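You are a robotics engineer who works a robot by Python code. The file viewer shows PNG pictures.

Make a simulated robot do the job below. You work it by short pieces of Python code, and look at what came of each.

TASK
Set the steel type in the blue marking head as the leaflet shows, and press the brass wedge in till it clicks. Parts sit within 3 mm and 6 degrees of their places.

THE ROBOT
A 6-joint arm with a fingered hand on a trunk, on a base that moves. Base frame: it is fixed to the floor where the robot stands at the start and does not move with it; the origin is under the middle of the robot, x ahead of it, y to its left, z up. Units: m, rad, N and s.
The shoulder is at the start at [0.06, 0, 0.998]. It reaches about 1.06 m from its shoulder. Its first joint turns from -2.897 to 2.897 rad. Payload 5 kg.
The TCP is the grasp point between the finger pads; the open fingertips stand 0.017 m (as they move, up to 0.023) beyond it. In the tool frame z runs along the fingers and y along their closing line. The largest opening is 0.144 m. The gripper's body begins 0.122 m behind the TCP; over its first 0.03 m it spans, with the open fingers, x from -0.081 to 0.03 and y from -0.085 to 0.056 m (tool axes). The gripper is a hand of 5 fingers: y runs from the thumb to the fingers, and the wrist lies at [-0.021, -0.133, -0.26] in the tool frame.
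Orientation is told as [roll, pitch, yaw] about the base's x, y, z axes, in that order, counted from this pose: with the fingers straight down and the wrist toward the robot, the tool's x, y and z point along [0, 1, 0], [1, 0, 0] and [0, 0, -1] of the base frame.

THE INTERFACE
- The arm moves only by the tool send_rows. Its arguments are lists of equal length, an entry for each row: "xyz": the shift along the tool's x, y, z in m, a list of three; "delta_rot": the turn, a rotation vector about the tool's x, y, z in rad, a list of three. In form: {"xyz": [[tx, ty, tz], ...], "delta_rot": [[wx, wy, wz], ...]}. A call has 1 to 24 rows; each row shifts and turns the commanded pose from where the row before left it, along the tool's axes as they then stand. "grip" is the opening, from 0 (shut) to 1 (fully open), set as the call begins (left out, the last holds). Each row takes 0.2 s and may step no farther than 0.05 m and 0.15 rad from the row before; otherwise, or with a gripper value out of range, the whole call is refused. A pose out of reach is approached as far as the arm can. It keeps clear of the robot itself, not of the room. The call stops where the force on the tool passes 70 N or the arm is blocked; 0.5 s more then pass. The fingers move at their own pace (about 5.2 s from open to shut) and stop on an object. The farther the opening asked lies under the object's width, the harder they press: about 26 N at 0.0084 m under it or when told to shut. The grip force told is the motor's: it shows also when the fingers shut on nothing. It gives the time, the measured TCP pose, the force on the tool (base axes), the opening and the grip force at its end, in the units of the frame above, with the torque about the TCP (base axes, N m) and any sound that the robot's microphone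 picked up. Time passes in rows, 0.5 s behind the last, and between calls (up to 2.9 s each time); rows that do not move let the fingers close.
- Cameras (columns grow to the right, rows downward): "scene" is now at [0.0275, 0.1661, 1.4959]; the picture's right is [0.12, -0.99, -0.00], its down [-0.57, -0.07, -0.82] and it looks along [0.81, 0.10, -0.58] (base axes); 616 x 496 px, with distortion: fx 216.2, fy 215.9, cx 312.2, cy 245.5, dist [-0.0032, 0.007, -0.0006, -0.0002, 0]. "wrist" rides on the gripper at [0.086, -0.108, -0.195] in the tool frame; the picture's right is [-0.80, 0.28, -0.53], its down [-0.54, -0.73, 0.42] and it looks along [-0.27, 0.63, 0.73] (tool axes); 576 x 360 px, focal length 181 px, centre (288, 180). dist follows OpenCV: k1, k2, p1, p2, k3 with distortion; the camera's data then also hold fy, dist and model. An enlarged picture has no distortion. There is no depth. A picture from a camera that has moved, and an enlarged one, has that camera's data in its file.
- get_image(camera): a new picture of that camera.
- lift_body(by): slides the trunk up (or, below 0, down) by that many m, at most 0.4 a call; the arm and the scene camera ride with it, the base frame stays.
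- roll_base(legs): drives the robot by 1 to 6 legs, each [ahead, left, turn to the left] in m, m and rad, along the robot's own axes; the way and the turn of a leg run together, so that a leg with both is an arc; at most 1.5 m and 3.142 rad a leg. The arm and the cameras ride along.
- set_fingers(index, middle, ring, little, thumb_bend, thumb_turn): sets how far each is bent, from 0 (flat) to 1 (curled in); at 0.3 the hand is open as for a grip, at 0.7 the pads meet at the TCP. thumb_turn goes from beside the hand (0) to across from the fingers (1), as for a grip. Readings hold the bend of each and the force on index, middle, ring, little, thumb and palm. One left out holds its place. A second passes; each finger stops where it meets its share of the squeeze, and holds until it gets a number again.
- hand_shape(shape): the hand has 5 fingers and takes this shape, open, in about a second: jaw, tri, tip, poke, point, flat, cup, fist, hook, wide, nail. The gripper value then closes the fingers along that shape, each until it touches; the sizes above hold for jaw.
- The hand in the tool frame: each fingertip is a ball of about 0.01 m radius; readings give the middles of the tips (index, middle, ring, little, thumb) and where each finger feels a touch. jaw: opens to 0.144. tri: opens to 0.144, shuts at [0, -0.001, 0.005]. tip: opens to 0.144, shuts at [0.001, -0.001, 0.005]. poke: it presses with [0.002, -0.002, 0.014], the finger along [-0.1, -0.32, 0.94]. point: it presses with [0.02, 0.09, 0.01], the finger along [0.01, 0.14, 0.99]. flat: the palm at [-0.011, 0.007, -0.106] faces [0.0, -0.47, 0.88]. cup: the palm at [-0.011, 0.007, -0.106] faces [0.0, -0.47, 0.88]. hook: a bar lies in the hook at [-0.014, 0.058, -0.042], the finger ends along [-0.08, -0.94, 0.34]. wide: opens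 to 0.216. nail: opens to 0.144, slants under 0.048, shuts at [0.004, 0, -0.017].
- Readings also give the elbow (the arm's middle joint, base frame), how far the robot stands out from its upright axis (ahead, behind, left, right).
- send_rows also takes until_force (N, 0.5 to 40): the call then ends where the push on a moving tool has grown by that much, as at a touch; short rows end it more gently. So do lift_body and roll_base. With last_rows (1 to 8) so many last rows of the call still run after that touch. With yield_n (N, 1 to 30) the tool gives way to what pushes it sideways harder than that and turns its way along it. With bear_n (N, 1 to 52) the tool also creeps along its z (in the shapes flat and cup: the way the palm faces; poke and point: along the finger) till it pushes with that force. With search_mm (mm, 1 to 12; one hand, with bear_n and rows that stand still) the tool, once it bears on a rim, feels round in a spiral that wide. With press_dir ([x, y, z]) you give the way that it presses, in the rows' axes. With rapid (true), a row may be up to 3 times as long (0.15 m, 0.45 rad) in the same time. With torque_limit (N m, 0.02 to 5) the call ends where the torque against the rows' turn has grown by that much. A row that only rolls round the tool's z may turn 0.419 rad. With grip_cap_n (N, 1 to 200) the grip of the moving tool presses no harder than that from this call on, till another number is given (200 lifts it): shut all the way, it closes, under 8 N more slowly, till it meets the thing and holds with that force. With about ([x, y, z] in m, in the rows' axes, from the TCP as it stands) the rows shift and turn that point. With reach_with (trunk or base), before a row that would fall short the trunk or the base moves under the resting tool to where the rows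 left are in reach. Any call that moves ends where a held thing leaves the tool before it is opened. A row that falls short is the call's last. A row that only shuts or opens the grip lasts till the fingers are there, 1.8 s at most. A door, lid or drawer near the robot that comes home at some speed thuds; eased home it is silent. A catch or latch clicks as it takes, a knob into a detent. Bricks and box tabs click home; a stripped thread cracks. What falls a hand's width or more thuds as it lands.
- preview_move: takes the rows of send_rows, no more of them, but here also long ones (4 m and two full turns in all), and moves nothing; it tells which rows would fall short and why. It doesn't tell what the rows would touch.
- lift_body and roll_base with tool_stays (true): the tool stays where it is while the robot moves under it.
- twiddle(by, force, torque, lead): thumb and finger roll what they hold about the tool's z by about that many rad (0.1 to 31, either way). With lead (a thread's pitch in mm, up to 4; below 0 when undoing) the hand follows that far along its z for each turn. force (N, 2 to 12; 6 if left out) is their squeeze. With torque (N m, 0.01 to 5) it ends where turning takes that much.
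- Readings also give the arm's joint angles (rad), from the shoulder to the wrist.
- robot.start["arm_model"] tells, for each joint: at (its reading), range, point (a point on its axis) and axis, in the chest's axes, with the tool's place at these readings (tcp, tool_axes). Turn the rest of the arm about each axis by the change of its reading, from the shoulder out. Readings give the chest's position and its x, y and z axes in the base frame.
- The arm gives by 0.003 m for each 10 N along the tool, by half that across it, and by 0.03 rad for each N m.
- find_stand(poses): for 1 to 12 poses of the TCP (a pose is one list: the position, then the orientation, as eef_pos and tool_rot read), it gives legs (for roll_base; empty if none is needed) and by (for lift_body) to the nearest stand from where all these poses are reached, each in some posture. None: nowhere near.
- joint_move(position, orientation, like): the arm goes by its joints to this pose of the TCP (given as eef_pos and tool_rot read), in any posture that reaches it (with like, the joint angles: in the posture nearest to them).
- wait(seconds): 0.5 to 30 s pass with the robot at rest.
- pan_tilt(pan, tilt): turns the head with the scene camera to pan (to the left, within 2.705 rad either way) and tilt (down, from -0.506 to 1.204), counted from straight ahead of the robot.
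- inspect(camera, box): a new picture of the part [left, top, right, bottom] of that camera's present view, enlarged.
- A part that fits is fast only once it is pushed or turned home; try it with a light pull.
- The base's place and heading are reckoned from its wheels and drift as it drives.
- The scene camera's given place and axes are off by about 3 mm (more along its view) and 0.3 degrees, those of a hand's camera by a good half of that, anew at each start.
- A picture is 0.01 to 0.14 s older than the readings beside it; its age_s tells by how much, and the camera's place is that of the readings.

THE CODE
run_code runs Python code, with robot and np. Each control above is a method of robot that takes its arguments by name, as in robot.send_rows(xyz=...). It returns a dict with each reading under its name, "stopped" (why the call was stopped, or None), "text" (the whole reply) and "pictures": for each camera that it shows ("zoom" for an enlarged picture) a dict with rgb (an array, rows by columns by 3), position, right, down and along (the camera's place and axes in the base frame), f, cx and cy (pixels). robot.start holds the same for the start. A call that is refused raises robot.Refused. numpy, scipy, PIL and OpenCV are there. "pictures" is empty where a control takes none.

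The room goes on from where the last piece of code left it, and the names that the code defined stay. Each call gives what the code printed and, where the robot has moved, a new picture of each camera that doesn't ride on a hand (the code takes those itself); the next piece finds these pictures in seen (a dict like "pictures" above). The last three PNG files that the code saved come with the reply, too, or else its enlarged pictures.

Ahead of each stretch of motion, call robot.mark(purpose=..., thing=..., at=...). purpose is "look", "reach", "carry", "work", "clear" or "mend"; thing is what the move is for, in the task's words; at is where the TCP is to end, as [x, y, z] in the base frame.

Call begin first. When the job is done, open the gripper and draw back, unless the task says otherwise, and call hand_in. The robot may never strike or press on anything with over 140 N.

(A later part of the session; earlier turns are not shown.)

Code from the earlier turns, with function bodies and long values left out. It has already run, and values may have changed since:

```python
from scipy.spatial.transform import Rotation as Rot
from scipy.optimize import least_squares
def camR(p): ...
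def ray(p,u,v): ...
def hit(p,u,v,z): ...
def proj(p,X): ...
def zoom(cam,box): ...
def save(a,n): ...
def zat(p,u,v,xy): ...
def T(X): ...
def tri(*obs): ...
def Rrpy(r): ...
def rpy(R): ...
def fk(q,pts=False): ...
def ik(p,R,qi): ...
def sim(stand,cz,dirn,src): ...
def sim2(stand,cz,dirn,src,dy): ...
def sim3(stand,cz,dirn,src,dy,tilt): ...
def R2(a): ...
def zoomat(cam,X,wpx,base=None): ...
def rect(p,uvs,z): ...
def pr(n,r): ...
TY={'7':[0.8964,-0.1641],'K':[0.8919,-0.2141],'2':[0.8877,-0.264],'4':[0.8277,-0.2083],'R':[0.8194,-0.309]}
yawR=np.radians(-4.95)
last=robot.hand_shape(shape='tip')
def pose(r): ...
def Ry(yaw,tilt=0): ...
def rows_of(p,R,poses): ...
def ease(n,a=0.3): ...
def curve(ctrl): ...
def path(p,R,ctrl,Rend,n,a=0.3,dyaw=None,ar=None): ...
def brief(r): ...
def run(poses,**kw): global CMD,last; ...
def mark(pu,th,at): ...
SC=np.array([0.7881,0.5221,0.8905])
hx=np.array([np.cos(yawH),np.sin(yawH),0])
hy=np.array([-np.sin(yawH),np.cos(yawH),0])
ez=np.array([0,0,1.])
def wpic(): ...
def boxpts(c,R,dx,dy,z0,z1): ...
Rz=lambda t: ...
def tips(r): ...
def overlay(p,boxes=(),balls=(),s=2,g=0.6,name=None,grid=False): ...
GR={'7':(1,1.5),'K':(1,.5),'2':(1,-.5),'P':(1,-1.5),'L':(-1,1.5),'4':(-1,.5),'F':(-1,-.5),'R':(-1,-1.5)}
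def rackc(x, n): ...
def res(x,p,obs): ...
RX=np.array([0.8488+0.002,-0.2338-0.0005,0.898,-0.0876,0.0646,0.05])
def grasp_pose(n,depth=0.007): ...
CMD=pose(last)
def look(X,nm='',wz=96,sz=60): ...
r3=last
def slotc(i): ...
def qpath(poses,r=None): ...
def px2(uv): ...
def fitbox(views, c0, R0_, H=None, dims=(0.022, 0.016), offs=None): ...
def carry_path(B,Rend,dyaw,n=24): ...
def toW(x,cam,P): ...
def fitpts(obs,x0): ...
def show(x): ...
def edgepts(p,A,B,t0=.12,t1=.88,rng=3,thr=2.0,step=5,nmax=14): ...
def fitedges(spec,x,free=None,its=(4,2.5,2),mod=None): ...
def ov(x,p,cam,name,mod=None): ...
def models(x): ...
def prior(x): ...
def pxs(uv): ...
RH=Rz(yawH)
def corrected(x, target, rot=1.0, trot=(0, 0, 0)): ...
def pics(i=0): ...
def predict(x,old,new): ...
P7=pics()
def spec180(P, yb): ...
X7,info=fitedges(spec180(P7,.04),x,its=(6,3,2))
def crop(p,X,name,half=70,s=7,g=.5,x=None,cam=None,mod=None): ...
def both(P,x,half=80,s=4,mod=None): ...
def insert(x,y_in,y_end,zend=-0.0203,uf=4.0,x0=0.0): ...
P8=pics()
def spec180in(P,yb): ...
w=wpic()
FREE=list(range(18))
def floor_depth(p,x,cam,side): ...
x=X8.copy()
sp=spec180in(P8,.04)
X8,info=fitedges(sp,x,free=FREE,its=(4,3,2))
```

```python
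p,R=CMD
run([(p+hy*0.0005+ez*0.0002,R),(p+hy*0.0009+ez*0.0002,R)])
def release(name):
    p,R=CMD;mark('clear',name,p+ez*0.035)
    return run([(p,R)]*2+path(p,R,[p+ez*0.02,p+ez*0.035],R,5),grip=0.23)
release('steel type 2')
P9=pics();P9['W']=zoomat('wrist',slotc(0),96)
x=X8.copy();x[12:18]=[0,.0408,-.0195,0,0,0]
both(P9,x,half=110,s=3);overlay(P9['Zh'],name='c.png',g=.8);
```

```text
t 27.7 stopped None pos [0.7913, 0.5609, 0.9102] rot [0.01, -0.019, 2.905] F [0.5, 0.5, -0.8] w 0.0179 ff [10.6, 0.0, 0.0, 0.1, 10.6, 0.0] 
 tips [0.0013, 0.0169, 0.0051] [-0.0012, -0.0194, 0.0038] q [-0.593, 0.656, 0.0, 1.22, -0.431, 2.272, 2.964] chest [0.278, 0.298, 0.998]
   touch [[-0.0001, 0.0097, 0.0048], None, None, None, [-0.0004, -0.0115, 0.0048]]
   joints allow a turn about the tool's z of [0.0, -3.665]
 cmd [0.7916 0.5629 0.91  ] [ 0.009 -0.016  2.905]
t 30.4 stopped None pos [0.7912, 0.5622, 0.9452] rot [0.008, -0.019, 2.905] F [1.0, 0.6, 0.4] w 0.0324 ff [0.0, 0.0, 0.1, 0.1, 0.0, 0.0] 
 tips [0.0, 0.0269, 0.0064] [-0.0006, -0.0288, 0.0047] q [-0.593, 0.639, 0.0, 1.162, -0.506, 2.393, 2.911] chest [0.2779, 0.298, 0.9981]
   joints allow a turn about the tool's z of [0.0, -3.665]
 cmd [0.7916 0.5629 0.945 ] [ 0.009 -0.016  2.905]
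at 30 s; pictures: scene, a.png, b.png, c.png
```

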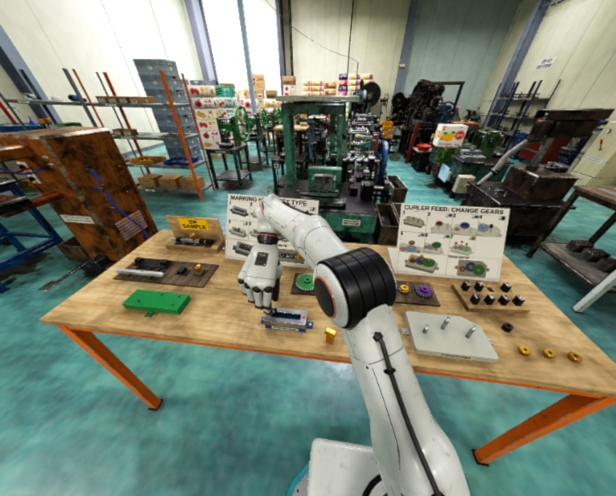

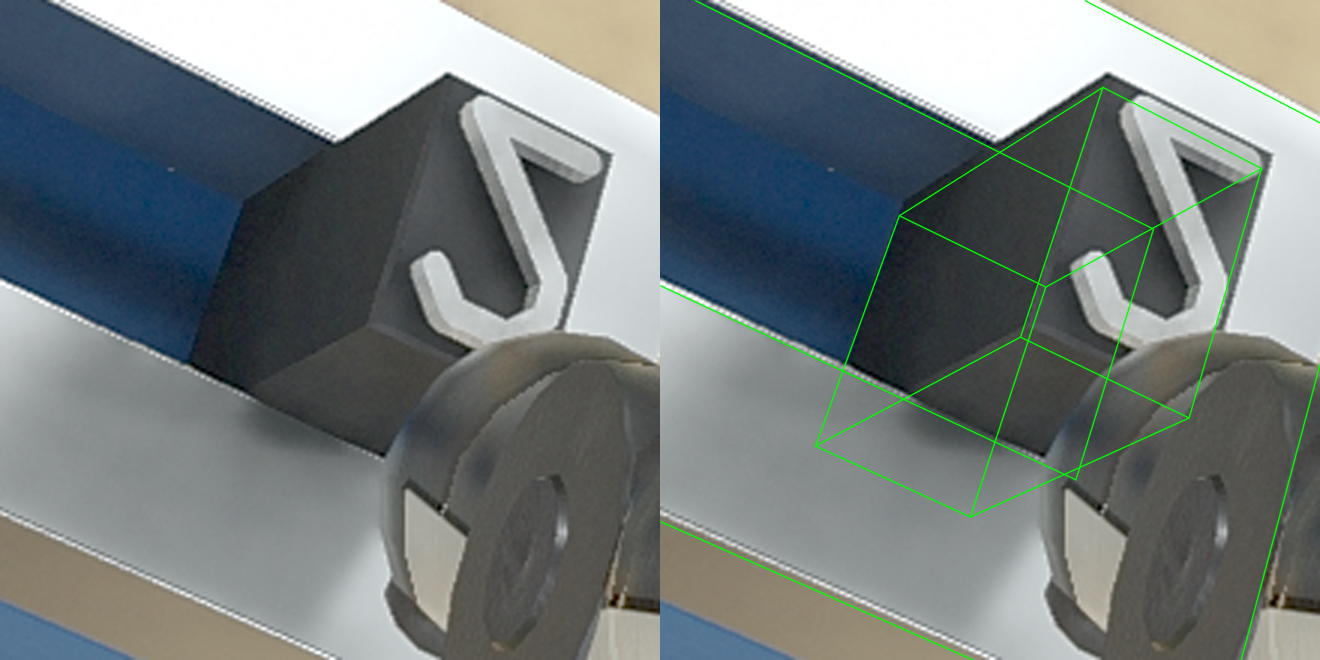

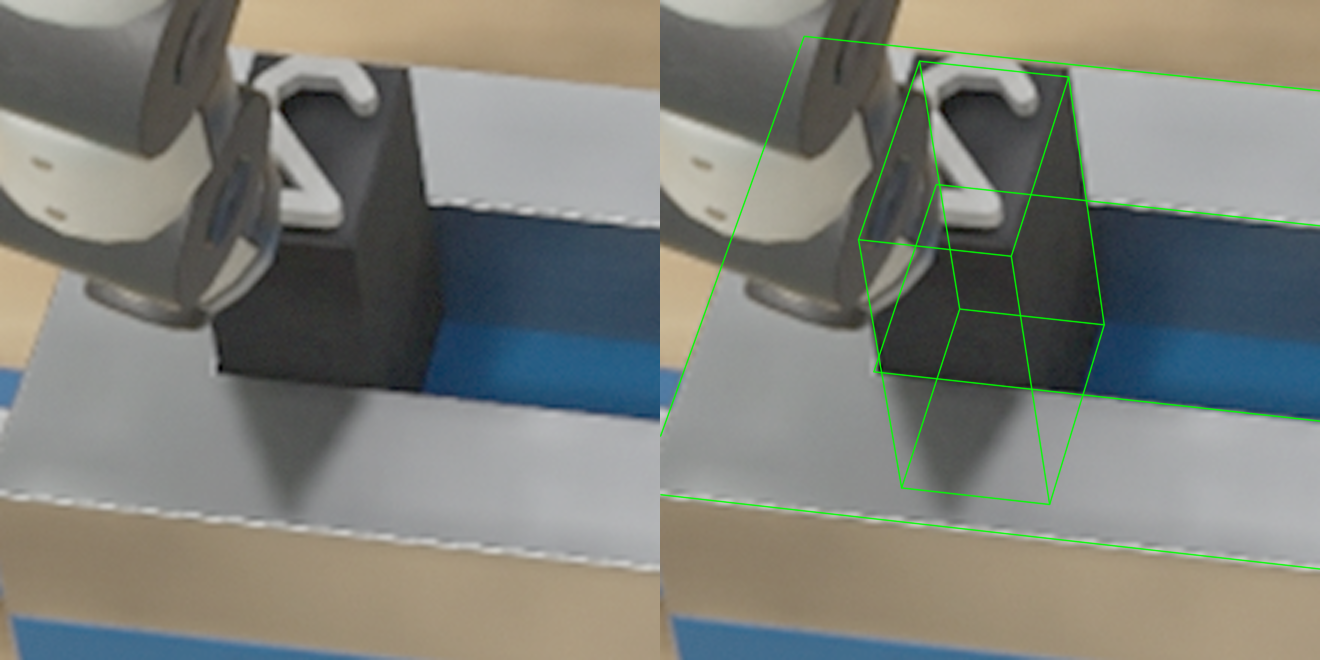

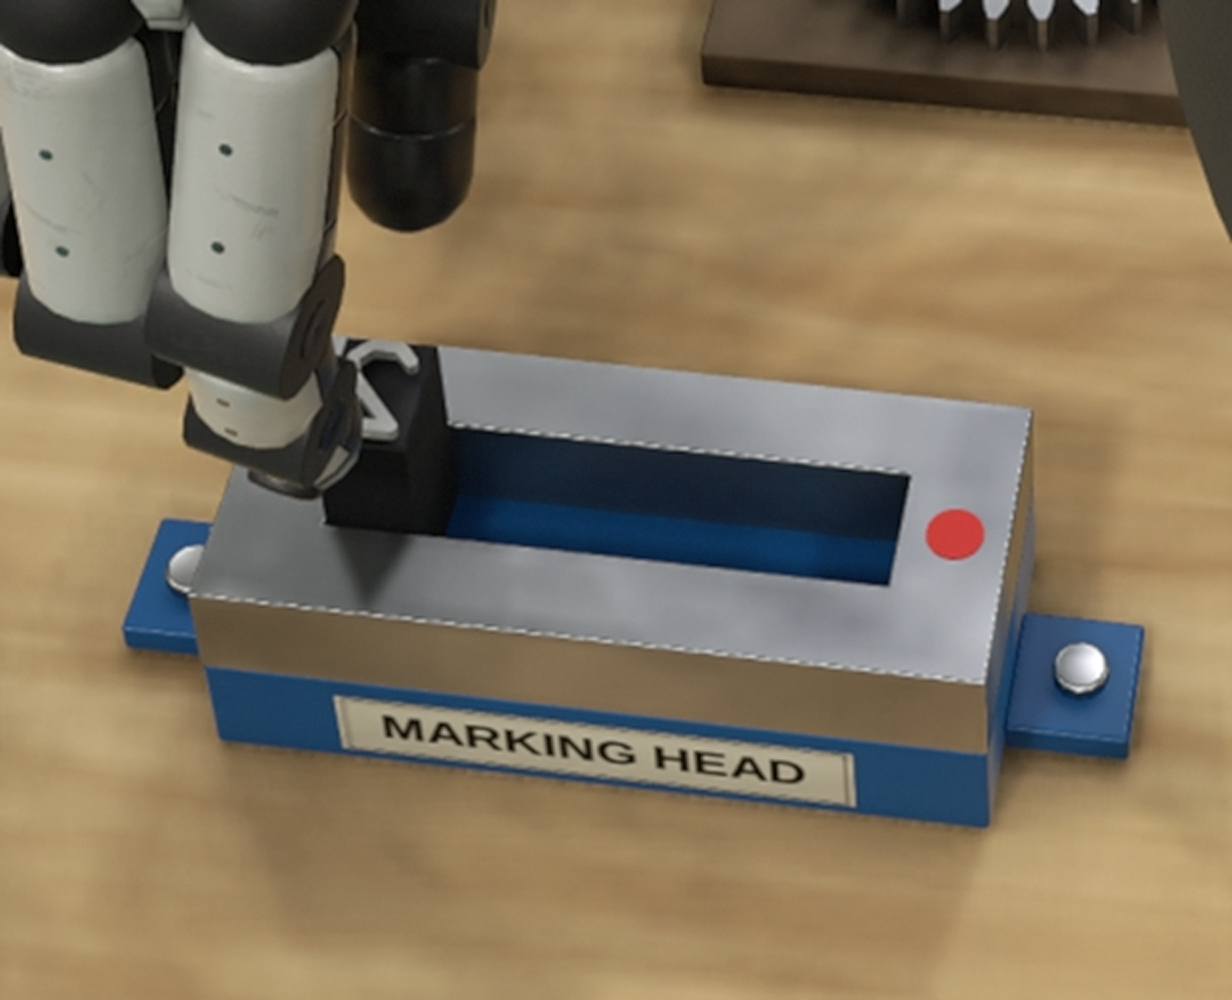

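```python
# where the held type's top sat in the wrist camera's frame
ctop=toW(X7,'w',models(X7)['type'][:4].mean(0))[0]
C2=camR(P7['W']).T@(ctop-P7['W']['position'])
RT2=camR(P7['W']).T@RH@Rot.from_rotvec(X7[3:6]).as_matrix()@Rot.from_rotvec(X7[15:18]).as_matrix()
def back_path(A,Rend,dyaw,n=24):
    p,R=CMD
    return path(p,R,[p-hy*0.06+ez*0.03,(p+A)/2+ez*(1.0-(p[2]+A[2])/2)-hx*0.02,A-hx*0.02+hy*0.05+ez*0.05,A],Rend,n,a=0.24,ar=0.08 if abs(dyaw)>2 else 0.3,dyaw=dyaw)
yawG=RX[3]-np.radians(3)
A=rackc(RX,'7')+hx*0.0013;A[2]=0.934
mark('reach','steel type 7',[A[0],A[1],0.897])
PP=back_path(A,Ry(yawG),np.pi)
x,d=rows_of(*CMD,PP);print(np.linalg.norm(x,axis=1).max(),np.linalg.norm(d,axis=1).max())
Q=qpath(PP);print(Q.min(0),Q.max(0))
assert Q[:,5].max()<2.8
run(PP)
def rackpics(n):
    w=wpic();return {'W':zoomat('wrist',rackc(RX,n)-ez*.005,96,w),'Wb':zoomat('wrist',rackc(RX,n)*.5+RX[:3]*.5,192,w),'Z':zoomat('scene',rackc(RX,n)+[.008,-.003,0.005],60)}
PR=rackpics('7')
left=[n for n in GR if n!='2']
bx=[boxpts(rackc(RX,n),Rz(RX[3]),.022,.016,0,-.03) for n in left]
overlay(PR['W'],bx,name='a.png');overlay(PR['Wb'],bx,name='b.png')
ZH=zoomat('scene',SC,56);overlay(ZH,name='c.png',g=.7);
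```

```text
0.04116622284520645 0.1466355940539782
[-0.6143  0.0629  0.      1.1459 -1.2374  0.6816 -1.2313  0.    ] [0.652  0.6389 0.     1.8378 0.3034 2.7024 2.8598 0.    ]
t 36.4 stopped None pos [0.8894, -0.1629, 0.9337] rot [0.003, 0.001, -0.147] F [0.5, 0.0, -0.4] w 0.0371 ff [0.1, 0.0, 0.1, 0.1, 0.0, 0.0] 
 tips [0.006, 0.0257, 0.0069] [-0.0006, -0.0288, 0.0047] q [0.649, 0.527, 0.0, 1.356, 0.3, 0.942, -1.22] chest [0.2777, 0.297, 0.9978]
   joints allow a turn about the tool's z of [2.269, -0.873]
 cmd [ 0.8908 -0.1626  0.934 ] [ 0.    0.   -0.14]
at 36 s; pictures: scene, a.png, b.png, c.png
```

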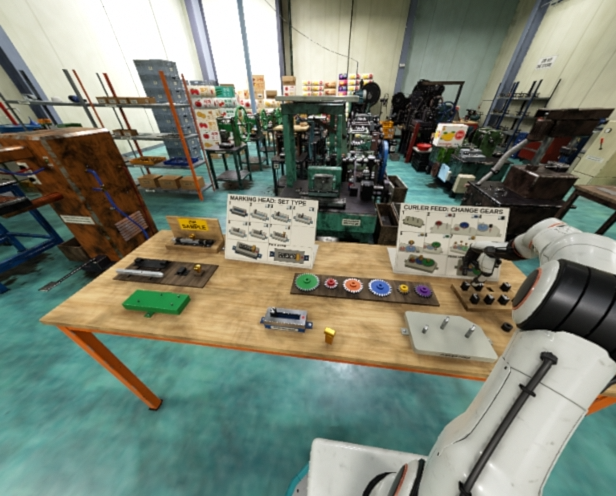

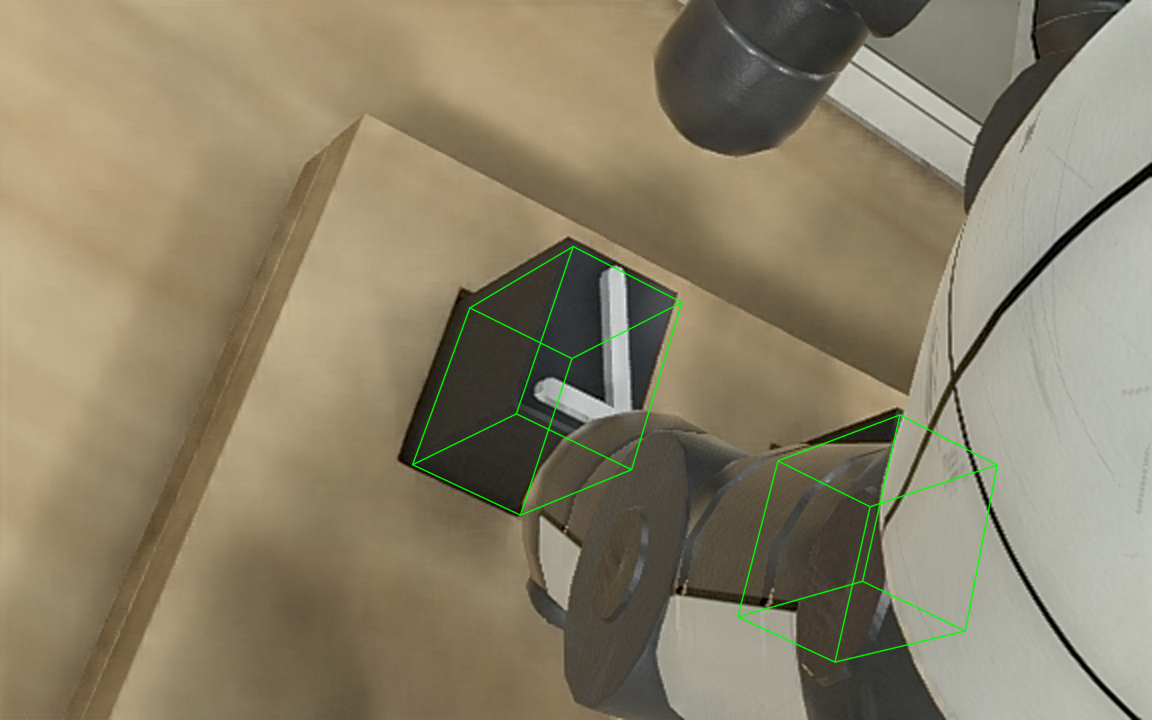

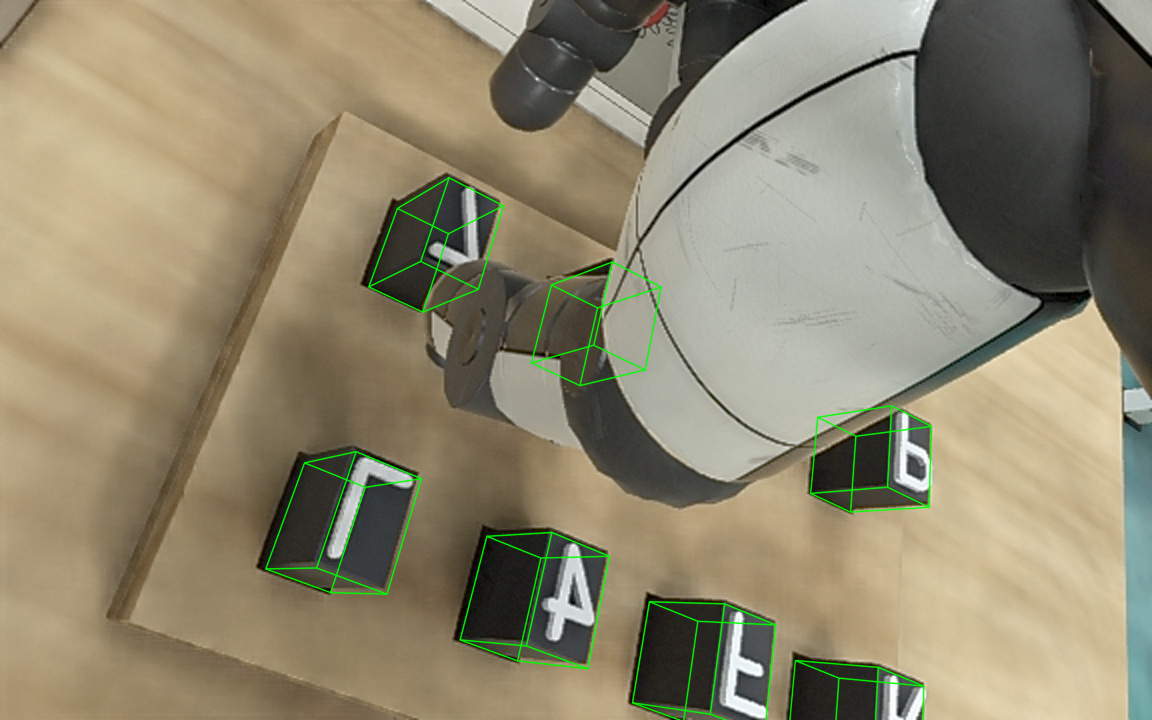

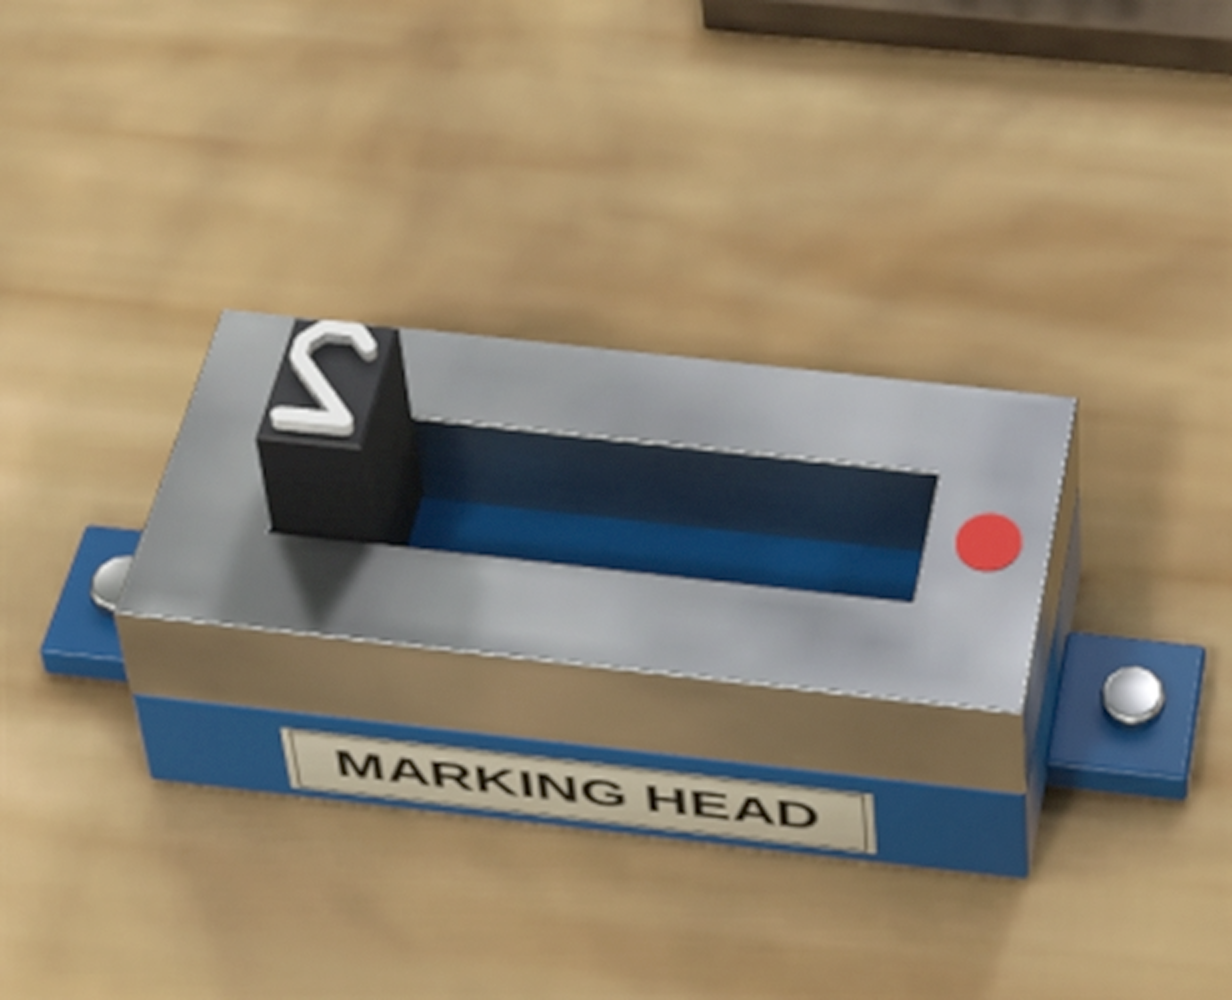

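```python
print(last['text']);print(r3['text'])
w=wpic()
Wn=zoomat('wrist',pose(last)[0]-ez*0.008,128,w)
overlay(Wn,[],tips(last),name='a.png');overlay(zoomat('scene',pose(last)[0]+ez*0.02,80),[],tips(last),name='b.png');
```

```text
time: 36.4
eef_pos: [0.8894, -0.1629, 0.9337]
tool_rot: [0.003, 0.001, -0.147]
force: [0.5, 0.0, -0.4]
ft_torque: [0.0, 0.03, -0.01]
grip_width: 0.0371
finger_force: 0.1
shape: tip
bend: [0.61, 0.93, 0.95, 0.96, 0.6, 1.0]
finger forces: [0.1, 0.0, 0.1, 0.1, 0.0, 0.0]
fingertips: [[0.006, 0.0257, 0.0069], [-0.0169, -0.0047, -0.0671], [-0.0346, -0.0108, -0.0781], [-0.0508, -0.0108, -0.0877], [-0.0006, -0.0288, 0.0047]]
joint angles: [0.649, 0.527, 0.0, 1.356, 0.3, 0.942, -1.22]
elbow: [0.4803, 0.13, 1.2835]
joints allow a turn about the tool's z of: [2.269, -0.873]
trunk travel left (down, up): [-0.407, 0.183]
robot x, y, heading: [0.2767, 0.2977, -0.175]
stands out: [0.745, 0.319, 0.319, 0.435]
chest position: [0.2777, 0.297, 0.9978]
chest axes: [[0.985, -0.1724, -0.0012], [0.1724, 0.985, 0.0006], [0.0011, -0.0008, 1.0]]
head pan, tilt: [0.124, 0.616]
time: 14.1
eef_pos: [0.8823, -0.2628, 0.8973]
tool_rot: [0.002, -0.003, -0.091]
force: [0.8, -0.6, 0.3]
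ft_torque: [-0.01, 0.01, -0.02]
grip_width: 0.0338
finger_force: 0.1
shape: tip
bend: [0.6, 0.93, 0.95, 0.96, 0.61, 1.0]
finger forces: [0.0, 0.0, 0.1, 0.0, 0.1, 0.1]
fingertips: [[0.0018, 0.0263, 0.0057], [-0.0132, -0.0065, -0.0667], [-0.0349, -0.0098, -0.0787], [-0.052, -0.0124, -0.0884], [0.0001, -0.028, 0.0035]]
joint angles: [0.764, 0.813, 0.0, 0.986, 0.276, 1.131, -1.401]
elbow: [0.5016, 0.0585, 1.2131]
joints allow a turn about the tool's z of: [2.094, -0.349]
trunk travel left (down, up): [-0.407, 0.183]
robot x, y, heading: [0.2767, 0.2977, -0.175]
stands out: [0.755, 0.319, 0.319, 0.539]
chest position: [0.2779, 0.2962, 0.9979]
chest axes: [[0.985, -0.1724, -0.0013], [0.1724, 0.985, 0.001], [0.0011, -0.0012, 1.0]]
head pan, tilt: [0.124, 0.616]
at 36 s; pictures: a.png, b.png
```

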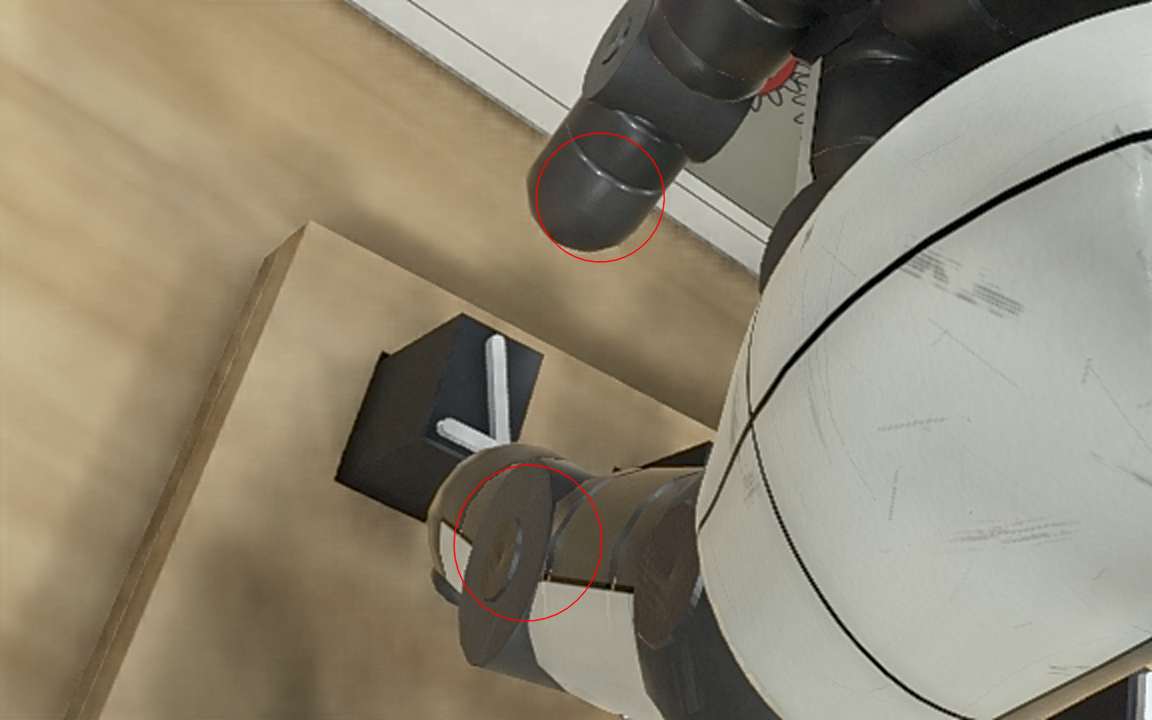

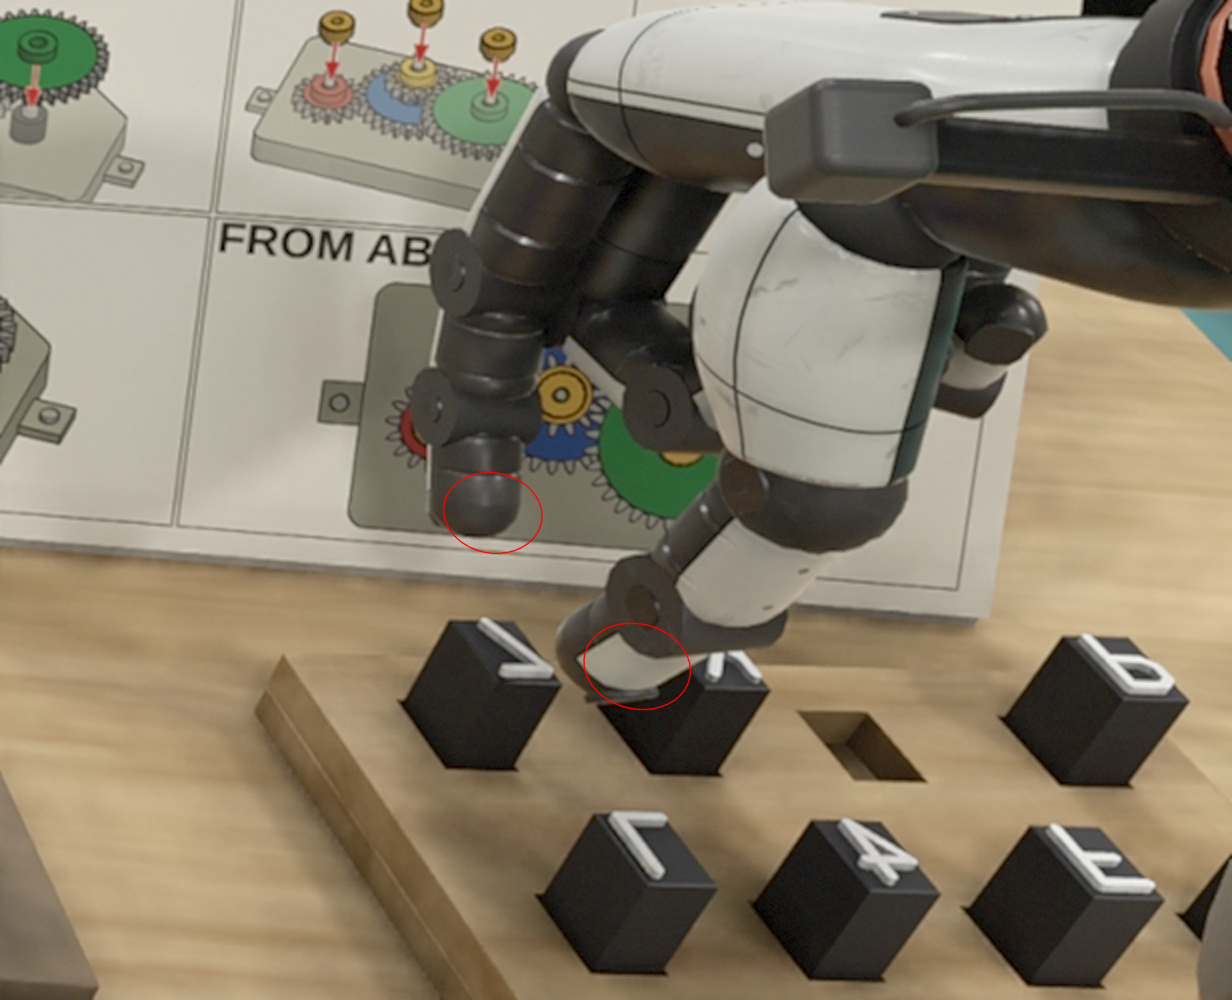

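```python
def fitrack(PR,n,others,e_own=((0,1,.1,.9),(0,4,.1,.75),(1,2,.1,.55),(3,2,.05,.45))):
    # returns rack params in the wrist camera's reckoning, and the type's own top centre
    x=RX.copy();own=np.zeros(2)
    def bp(x,own,m): return boxpts(rackc(x,m)+(np.r_[own,0] if m==n else 0),Rz(x[3]),.0216,.0155,0,-.03)
    for rng in (5,3,2):
        E=[(PR['W'],n,e,edgepts(PR['W'],*bp(x,own,n)[list(e[:2])],*e[2:],rng=rng+1,thr=1.2)) for e in e_own]
        for m in others:
            for e in ((0,4,.1,.75),(1,2,.1,.9),(2,6,.1,.75),(0,1,.1,.9)):
                E.append((PR['Wb'],m,e,edgepts(PR['Wb'],*bp(x,own,m)[list(e[:2])],*e[2:],rng=rng-1)))
        def f(y):
            xx=np.r_[y[:4],RX[4:]];out=[]
            for p,m,e,pts in E:
                a,b=proj(p,bp(xx,y[4:],m)[list(e[:2])]);u=(b-a)/np.linalg.norm(b-a);out.append((pts-a)@[-u[1],u[0]])
            return np.r_[np.concatenate(out),y[4:]/.0005,(y[2]-.8975)/.001]
        s=least_squares(f,np.r_[x[:4],own],x_scale=1e-3,loss='soft_l1',f_scale=.5);x[:4]=s.x[:4];own=s.x[4:]
    print('rack',x,own,np.median(np.abs(s.fun)))
    return x,rackc(x,n)+np.r_[own,0]
rx,c7=fitrack(PR,'7',['L','4','F'])
def to_grasp(PR,c,up=0.0035,side=0.0):
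    W=PR['W'];now=W['position']+camR(W)@C2
    return c-now+ez*up-CMD[1][:,0]*side
dg=to_grasp(PR,c7,side=0.001);print(c7,dg)
assert np.linalg.norm(dg[:2])<0.006 and -0.042<dg[2]<-0.032
g=CMD[0]+dg
run(path(*CMD,[g+ez*0.02,g],CMD[1],7),grip=0.21)
PG=rackpics('7');r10=last
bx=[boxpts(c7,Rz(rx[3]),.022,.016,0,-.03)]
overlay(PG['W'],bx,tips(last),name='a.png');overlay(PG['Z'],name='b.png');print(last['fingertips'])
```

```text
rack [ 0.8515 -0.2329  0.8995 -0.0841  0.0646  0.05  ] [ 0.0001 -0.0001] 0.4101715764006159
[ 0.8902 -0.161   0.8995] [ 0.0008 -0.0013 -0.0369]
t 38.3 stopped None pos [0.8902, -0.1638, 0.8976] rot [0.003, 0.003, -0.147] F [0.1, 0.5, -1.2] w 0.0427 ff [0.1, 0.1, 0.1, 0.0, 0.2, 0.0] 
 tips [0.0092, 0.0306, 0.005] [-0.0001, -0.0229, 0.0033] q [0.651, 0.56, 0.0, 1.396, 0.361, 0.871, -1.257] chest [0.2777, 0.297, 0.9978]
   joints allow a turn about the tool's z of [0.524, -1.047]
 cmd [ 0.8917 -0.1639  0.8971] [ 0.    0.   -0.14]
[[0.0092, 0.0306, 0.005], [-0.0203, -0.0066, -0.0678], [-0.0365, -0.0103, -0.0793], [-0.052, -0.0114, -0.0887], [-0.0001, -0.0229, 0.0033]]
at 38 s; pictures: scene, a.png, b.png
```

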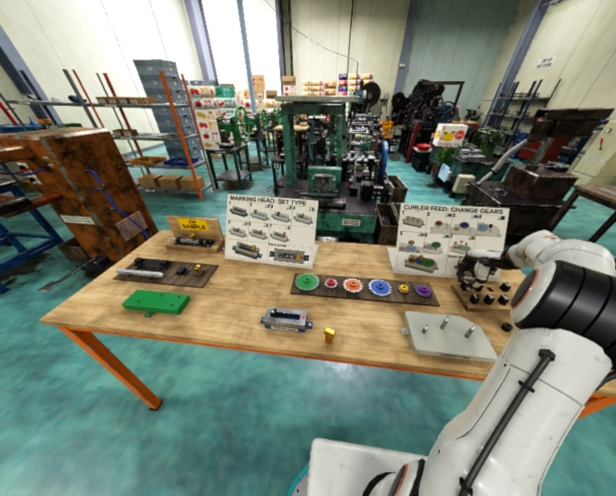

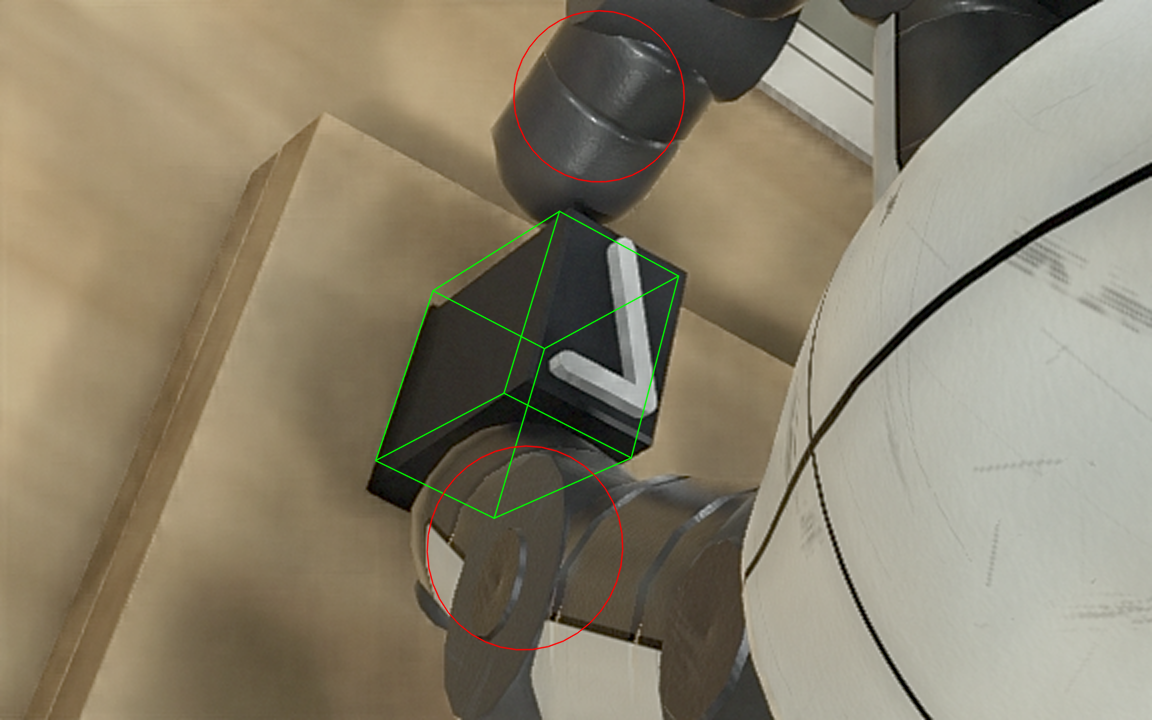

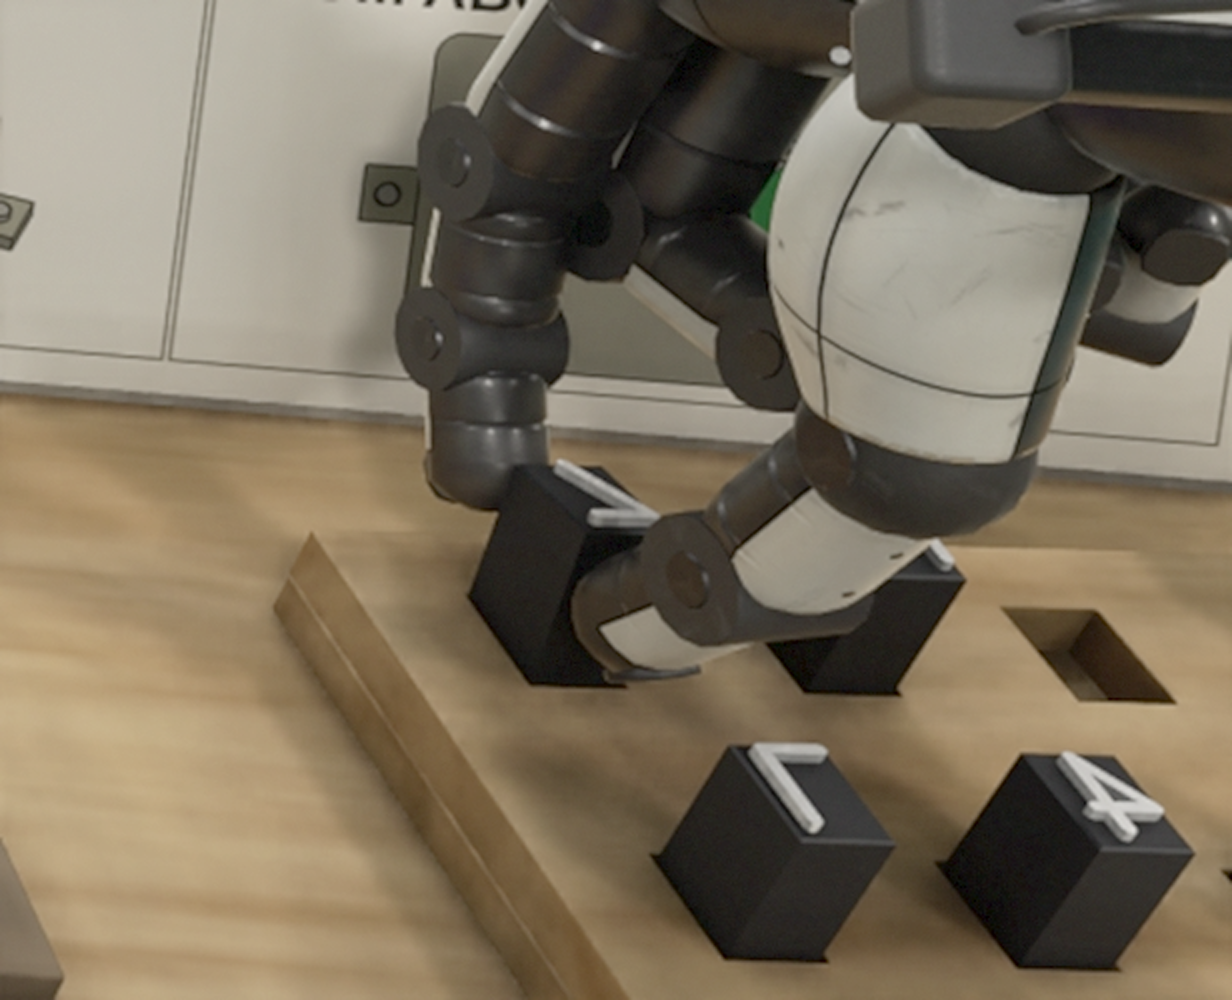

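```python
print(last['text'])
p,R=CMD
run([(p,R)]*2,grip=0.24,grip_cap_n=200)
print(last['text'])
PG=rackpics('7')
overlay(PG['W'],bx,tips(last),name='a.png');overlay(PG['Z'],name='b.png');
```

```text
time: 38.3
eef_pos: [0.8902, -0.1638, 0.8976]
tool_rot: [0.003, 0.003, -0.147]
force: [0.1, 0.5, -1.2]
ft_torque: [0.05, 0.01, 0.01]
grip_width: 0.0427
finger_force: 12.1
shape: tip
bend: [0.59, 0.94, 0.95, 0.97, 0.62, 1.0]
finger forces: [0.1, 0.1, 0.1, 0.0, 0.2, 0.0]
fingertips: [[0.0092, 0.0306, 0.005], [-0.0203, -0.0066, -0.0678], [-0.0365, -0.0103, -0.0793], [-0.052, -0.0114, -0.0887], [-0.0001, -0.0229, 0.0033]]
joint angles: [0.651, 0.56, 0.0, 1.396, 0.361, 0.871, -1.257]
elbow: [0.489, 0.1263, 1.2777]
joints allow a turn about the tool's z of: [0.524, -1.047]
trunk travel left (down, up): [-0.407, 0.183]
robot x, y, heading: [0.2767, 0.2977, -0.175]
stands out: [0.751, 0.319, 0.319, 0.437]
chest position: [0.2777, 0.297, 0.9978]
chest axes: [[0.985, -0.1724, -0.0012], [0.1724, 0.985, 0.0007], [0.0011, -0.0009, 1.0]]
head pan, tilt: [0.124, 0.616]
t 39.4 stopped None pos [0.8902, -0.1638, 0.8979] rot [0.003, 0.003, -0.147] F [0.1, -1.3, 0.3] w 0.0337 ff [0.0, 0.0, 0.0, 0.0, 0.4, 0.0] 
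 tips [0.0027, 0.0275, 0.0054] [-0.0006, -0.0179, 0.0034] q [0.651, 0.56, 0.0, 1.395, 0.36, 0.873, -1.255] chest [0.2776, 0.297, 0.9978]
   mean force [-1.36, 0.33, 1.11]
   joints allow a turn about the tool's z of [0.524, -1.047]
 cmd [ 0.8917 -0.1639  0.8971] [ 0.    0.   -0.14]
time: 39.4
eef_pos: [0.8902, -0.1638, 0.8979]
tool_rot: [0.003, 0.003, -0.147]
force: [0.1, -1.3, 0.3]
mean force: [-1.36, 0.33, 1.11]
ft_torque: [0.0, -0.01, -0.02]
grip_width: 0.0337
finger_force: 0.1
shape: tip
bend: [0.61, 1.0, 1.0, 1.0, 0.64, 1.0]
finger forces: [0.0, 0.0, 0.0, 0.0, 0.4, 0.0]
fingertips: [[0.0027, 0.0275, 0.0054], [-0.0139, -0.0055, -0.081], [-0.0349, -0.007, -0.09], [-0.0523, -0.0096, -0.0981], [-0.0006, -0.0179, 0.0034]]
joint angles: [0.651, 0.56, 0.0, 1.395, 0.36, 0.873, -1.255]
elbow: [0.489, 0.1263, 1.2777]
joints allow a turn about the tool's z of: [0.524, -1.047]
trunk travel left (down, up): [-0.407, 0.183]
robot x, y, heading: [0.2767, 0.2977, -0.175]
stands out: [0.748, 0.319, 0.319, 0.437]
chest position: [0.2776, 0.297, 0.9978]
chest axes: [[0.985, -0.1724, -0.0011], [0.1724, 0.985, 0.0007], [0.001, -0.0009, 1.0]]
head pan, tilt: [0.124, 0.616]
at 40 s; pictures: scene, a.png, b.png
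```

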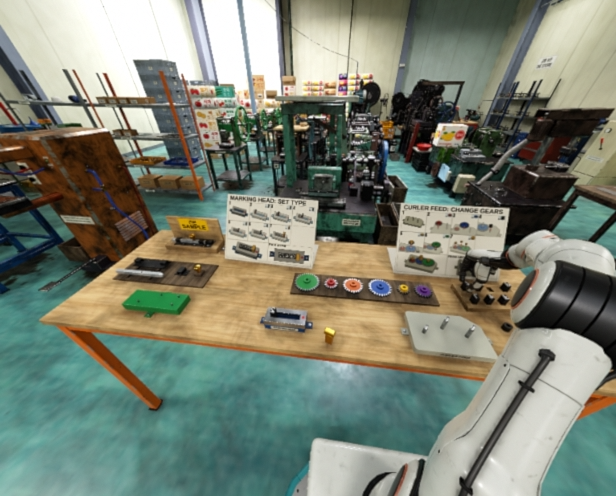

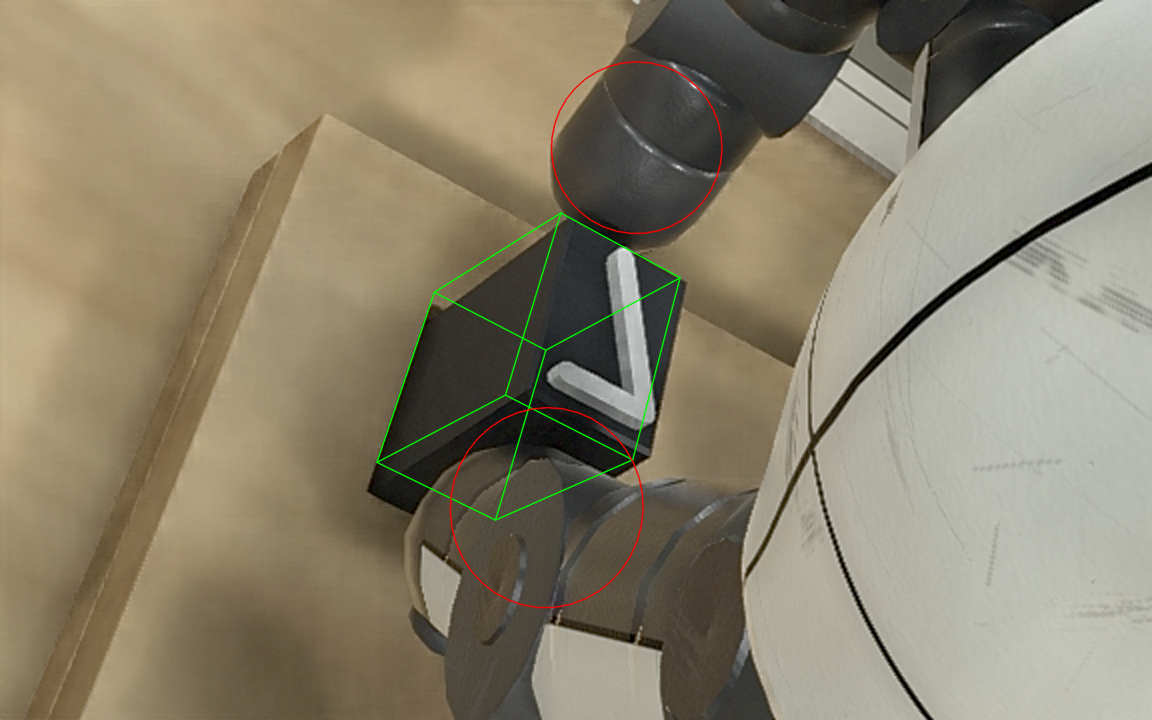

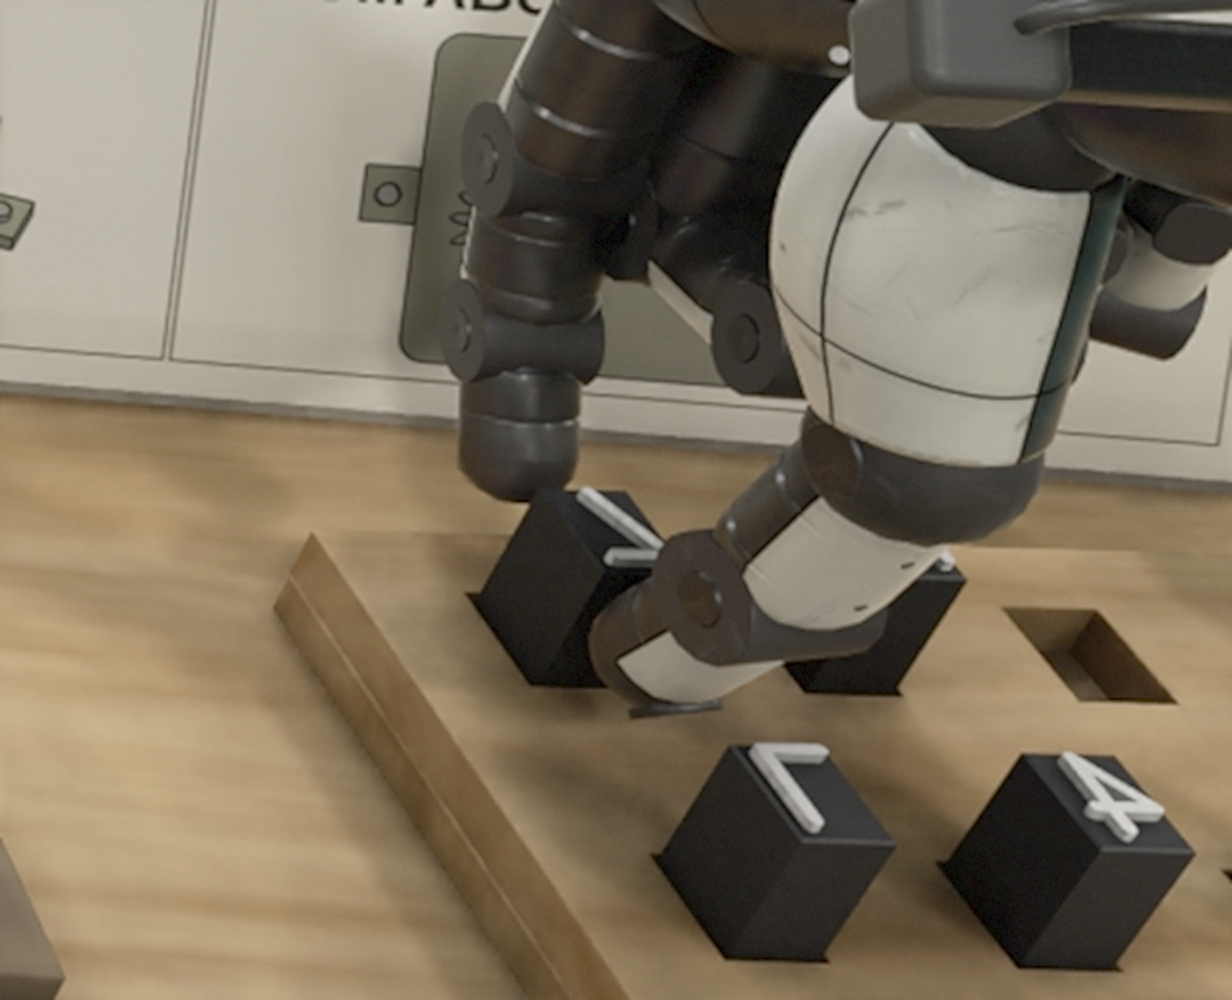

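```python
last=robot.wait(seconds=0.5);print(last['text'])
PG=rackpics('7')
overlay(PG['W'],bx,tips(last),name='a.png');overlay(PG['Z'],[boxpts(np.r_[TY['7'],.897]+[.0003,0,0],Rz(yawR),.022,.016,0,-.03)],name='b.png');
```

```text
time: 40.2
eef_pos: [0.8905, -0.1635, 0.8972]
tool_rot: [0.003, 0.003, -0.147]
force: [0.6, 0.2, 0.8]
mean force: [-0.12, 0.08, 0.16]
ft_torque: [0.0, -0.02, 0.0]
grip_width: 0.0364
finger_force: 0.1
shape: tip
bend: [0.59, 0.93, 0.96, 0.97, 0.6, 1.0]
finger forces: [0.1, 0.0, 0.0, 0.1, 0.1, 0.1]
fingertips: [[0.0001, 0.0279, 0.0066], [-0.0125, -0.0049, -0.0679], [-0.0346, -0.0077, -0.0806], [-0.0524, -0.0111, -0.0897], [0.0001, -0.0287, 0.0039]]
joint angles: [0.651, 0.56, 0.0, 1.396, 0.361, 0.871, -1.257]
elbow: [0.489, 0.1263, 1.2777]
trunk travel left (down, up): [-0.407, 0.183]
robot x, y, heading: [0.2767, 0.2977, -0.175]
stands out: [0.748, 0.319, 0.319, 0.436]
chest position: [0.2777, 0.297, 0.9978]
chest axes: [[0.985, -0.1724, -0.0012], [0.1724, 0.985, 0.0007], [0.0011, -0.0009, 1.0]]
head pan, tilt: [0.124, 0.616]
at 40 s; pictures: scene, a.png, b.png
```

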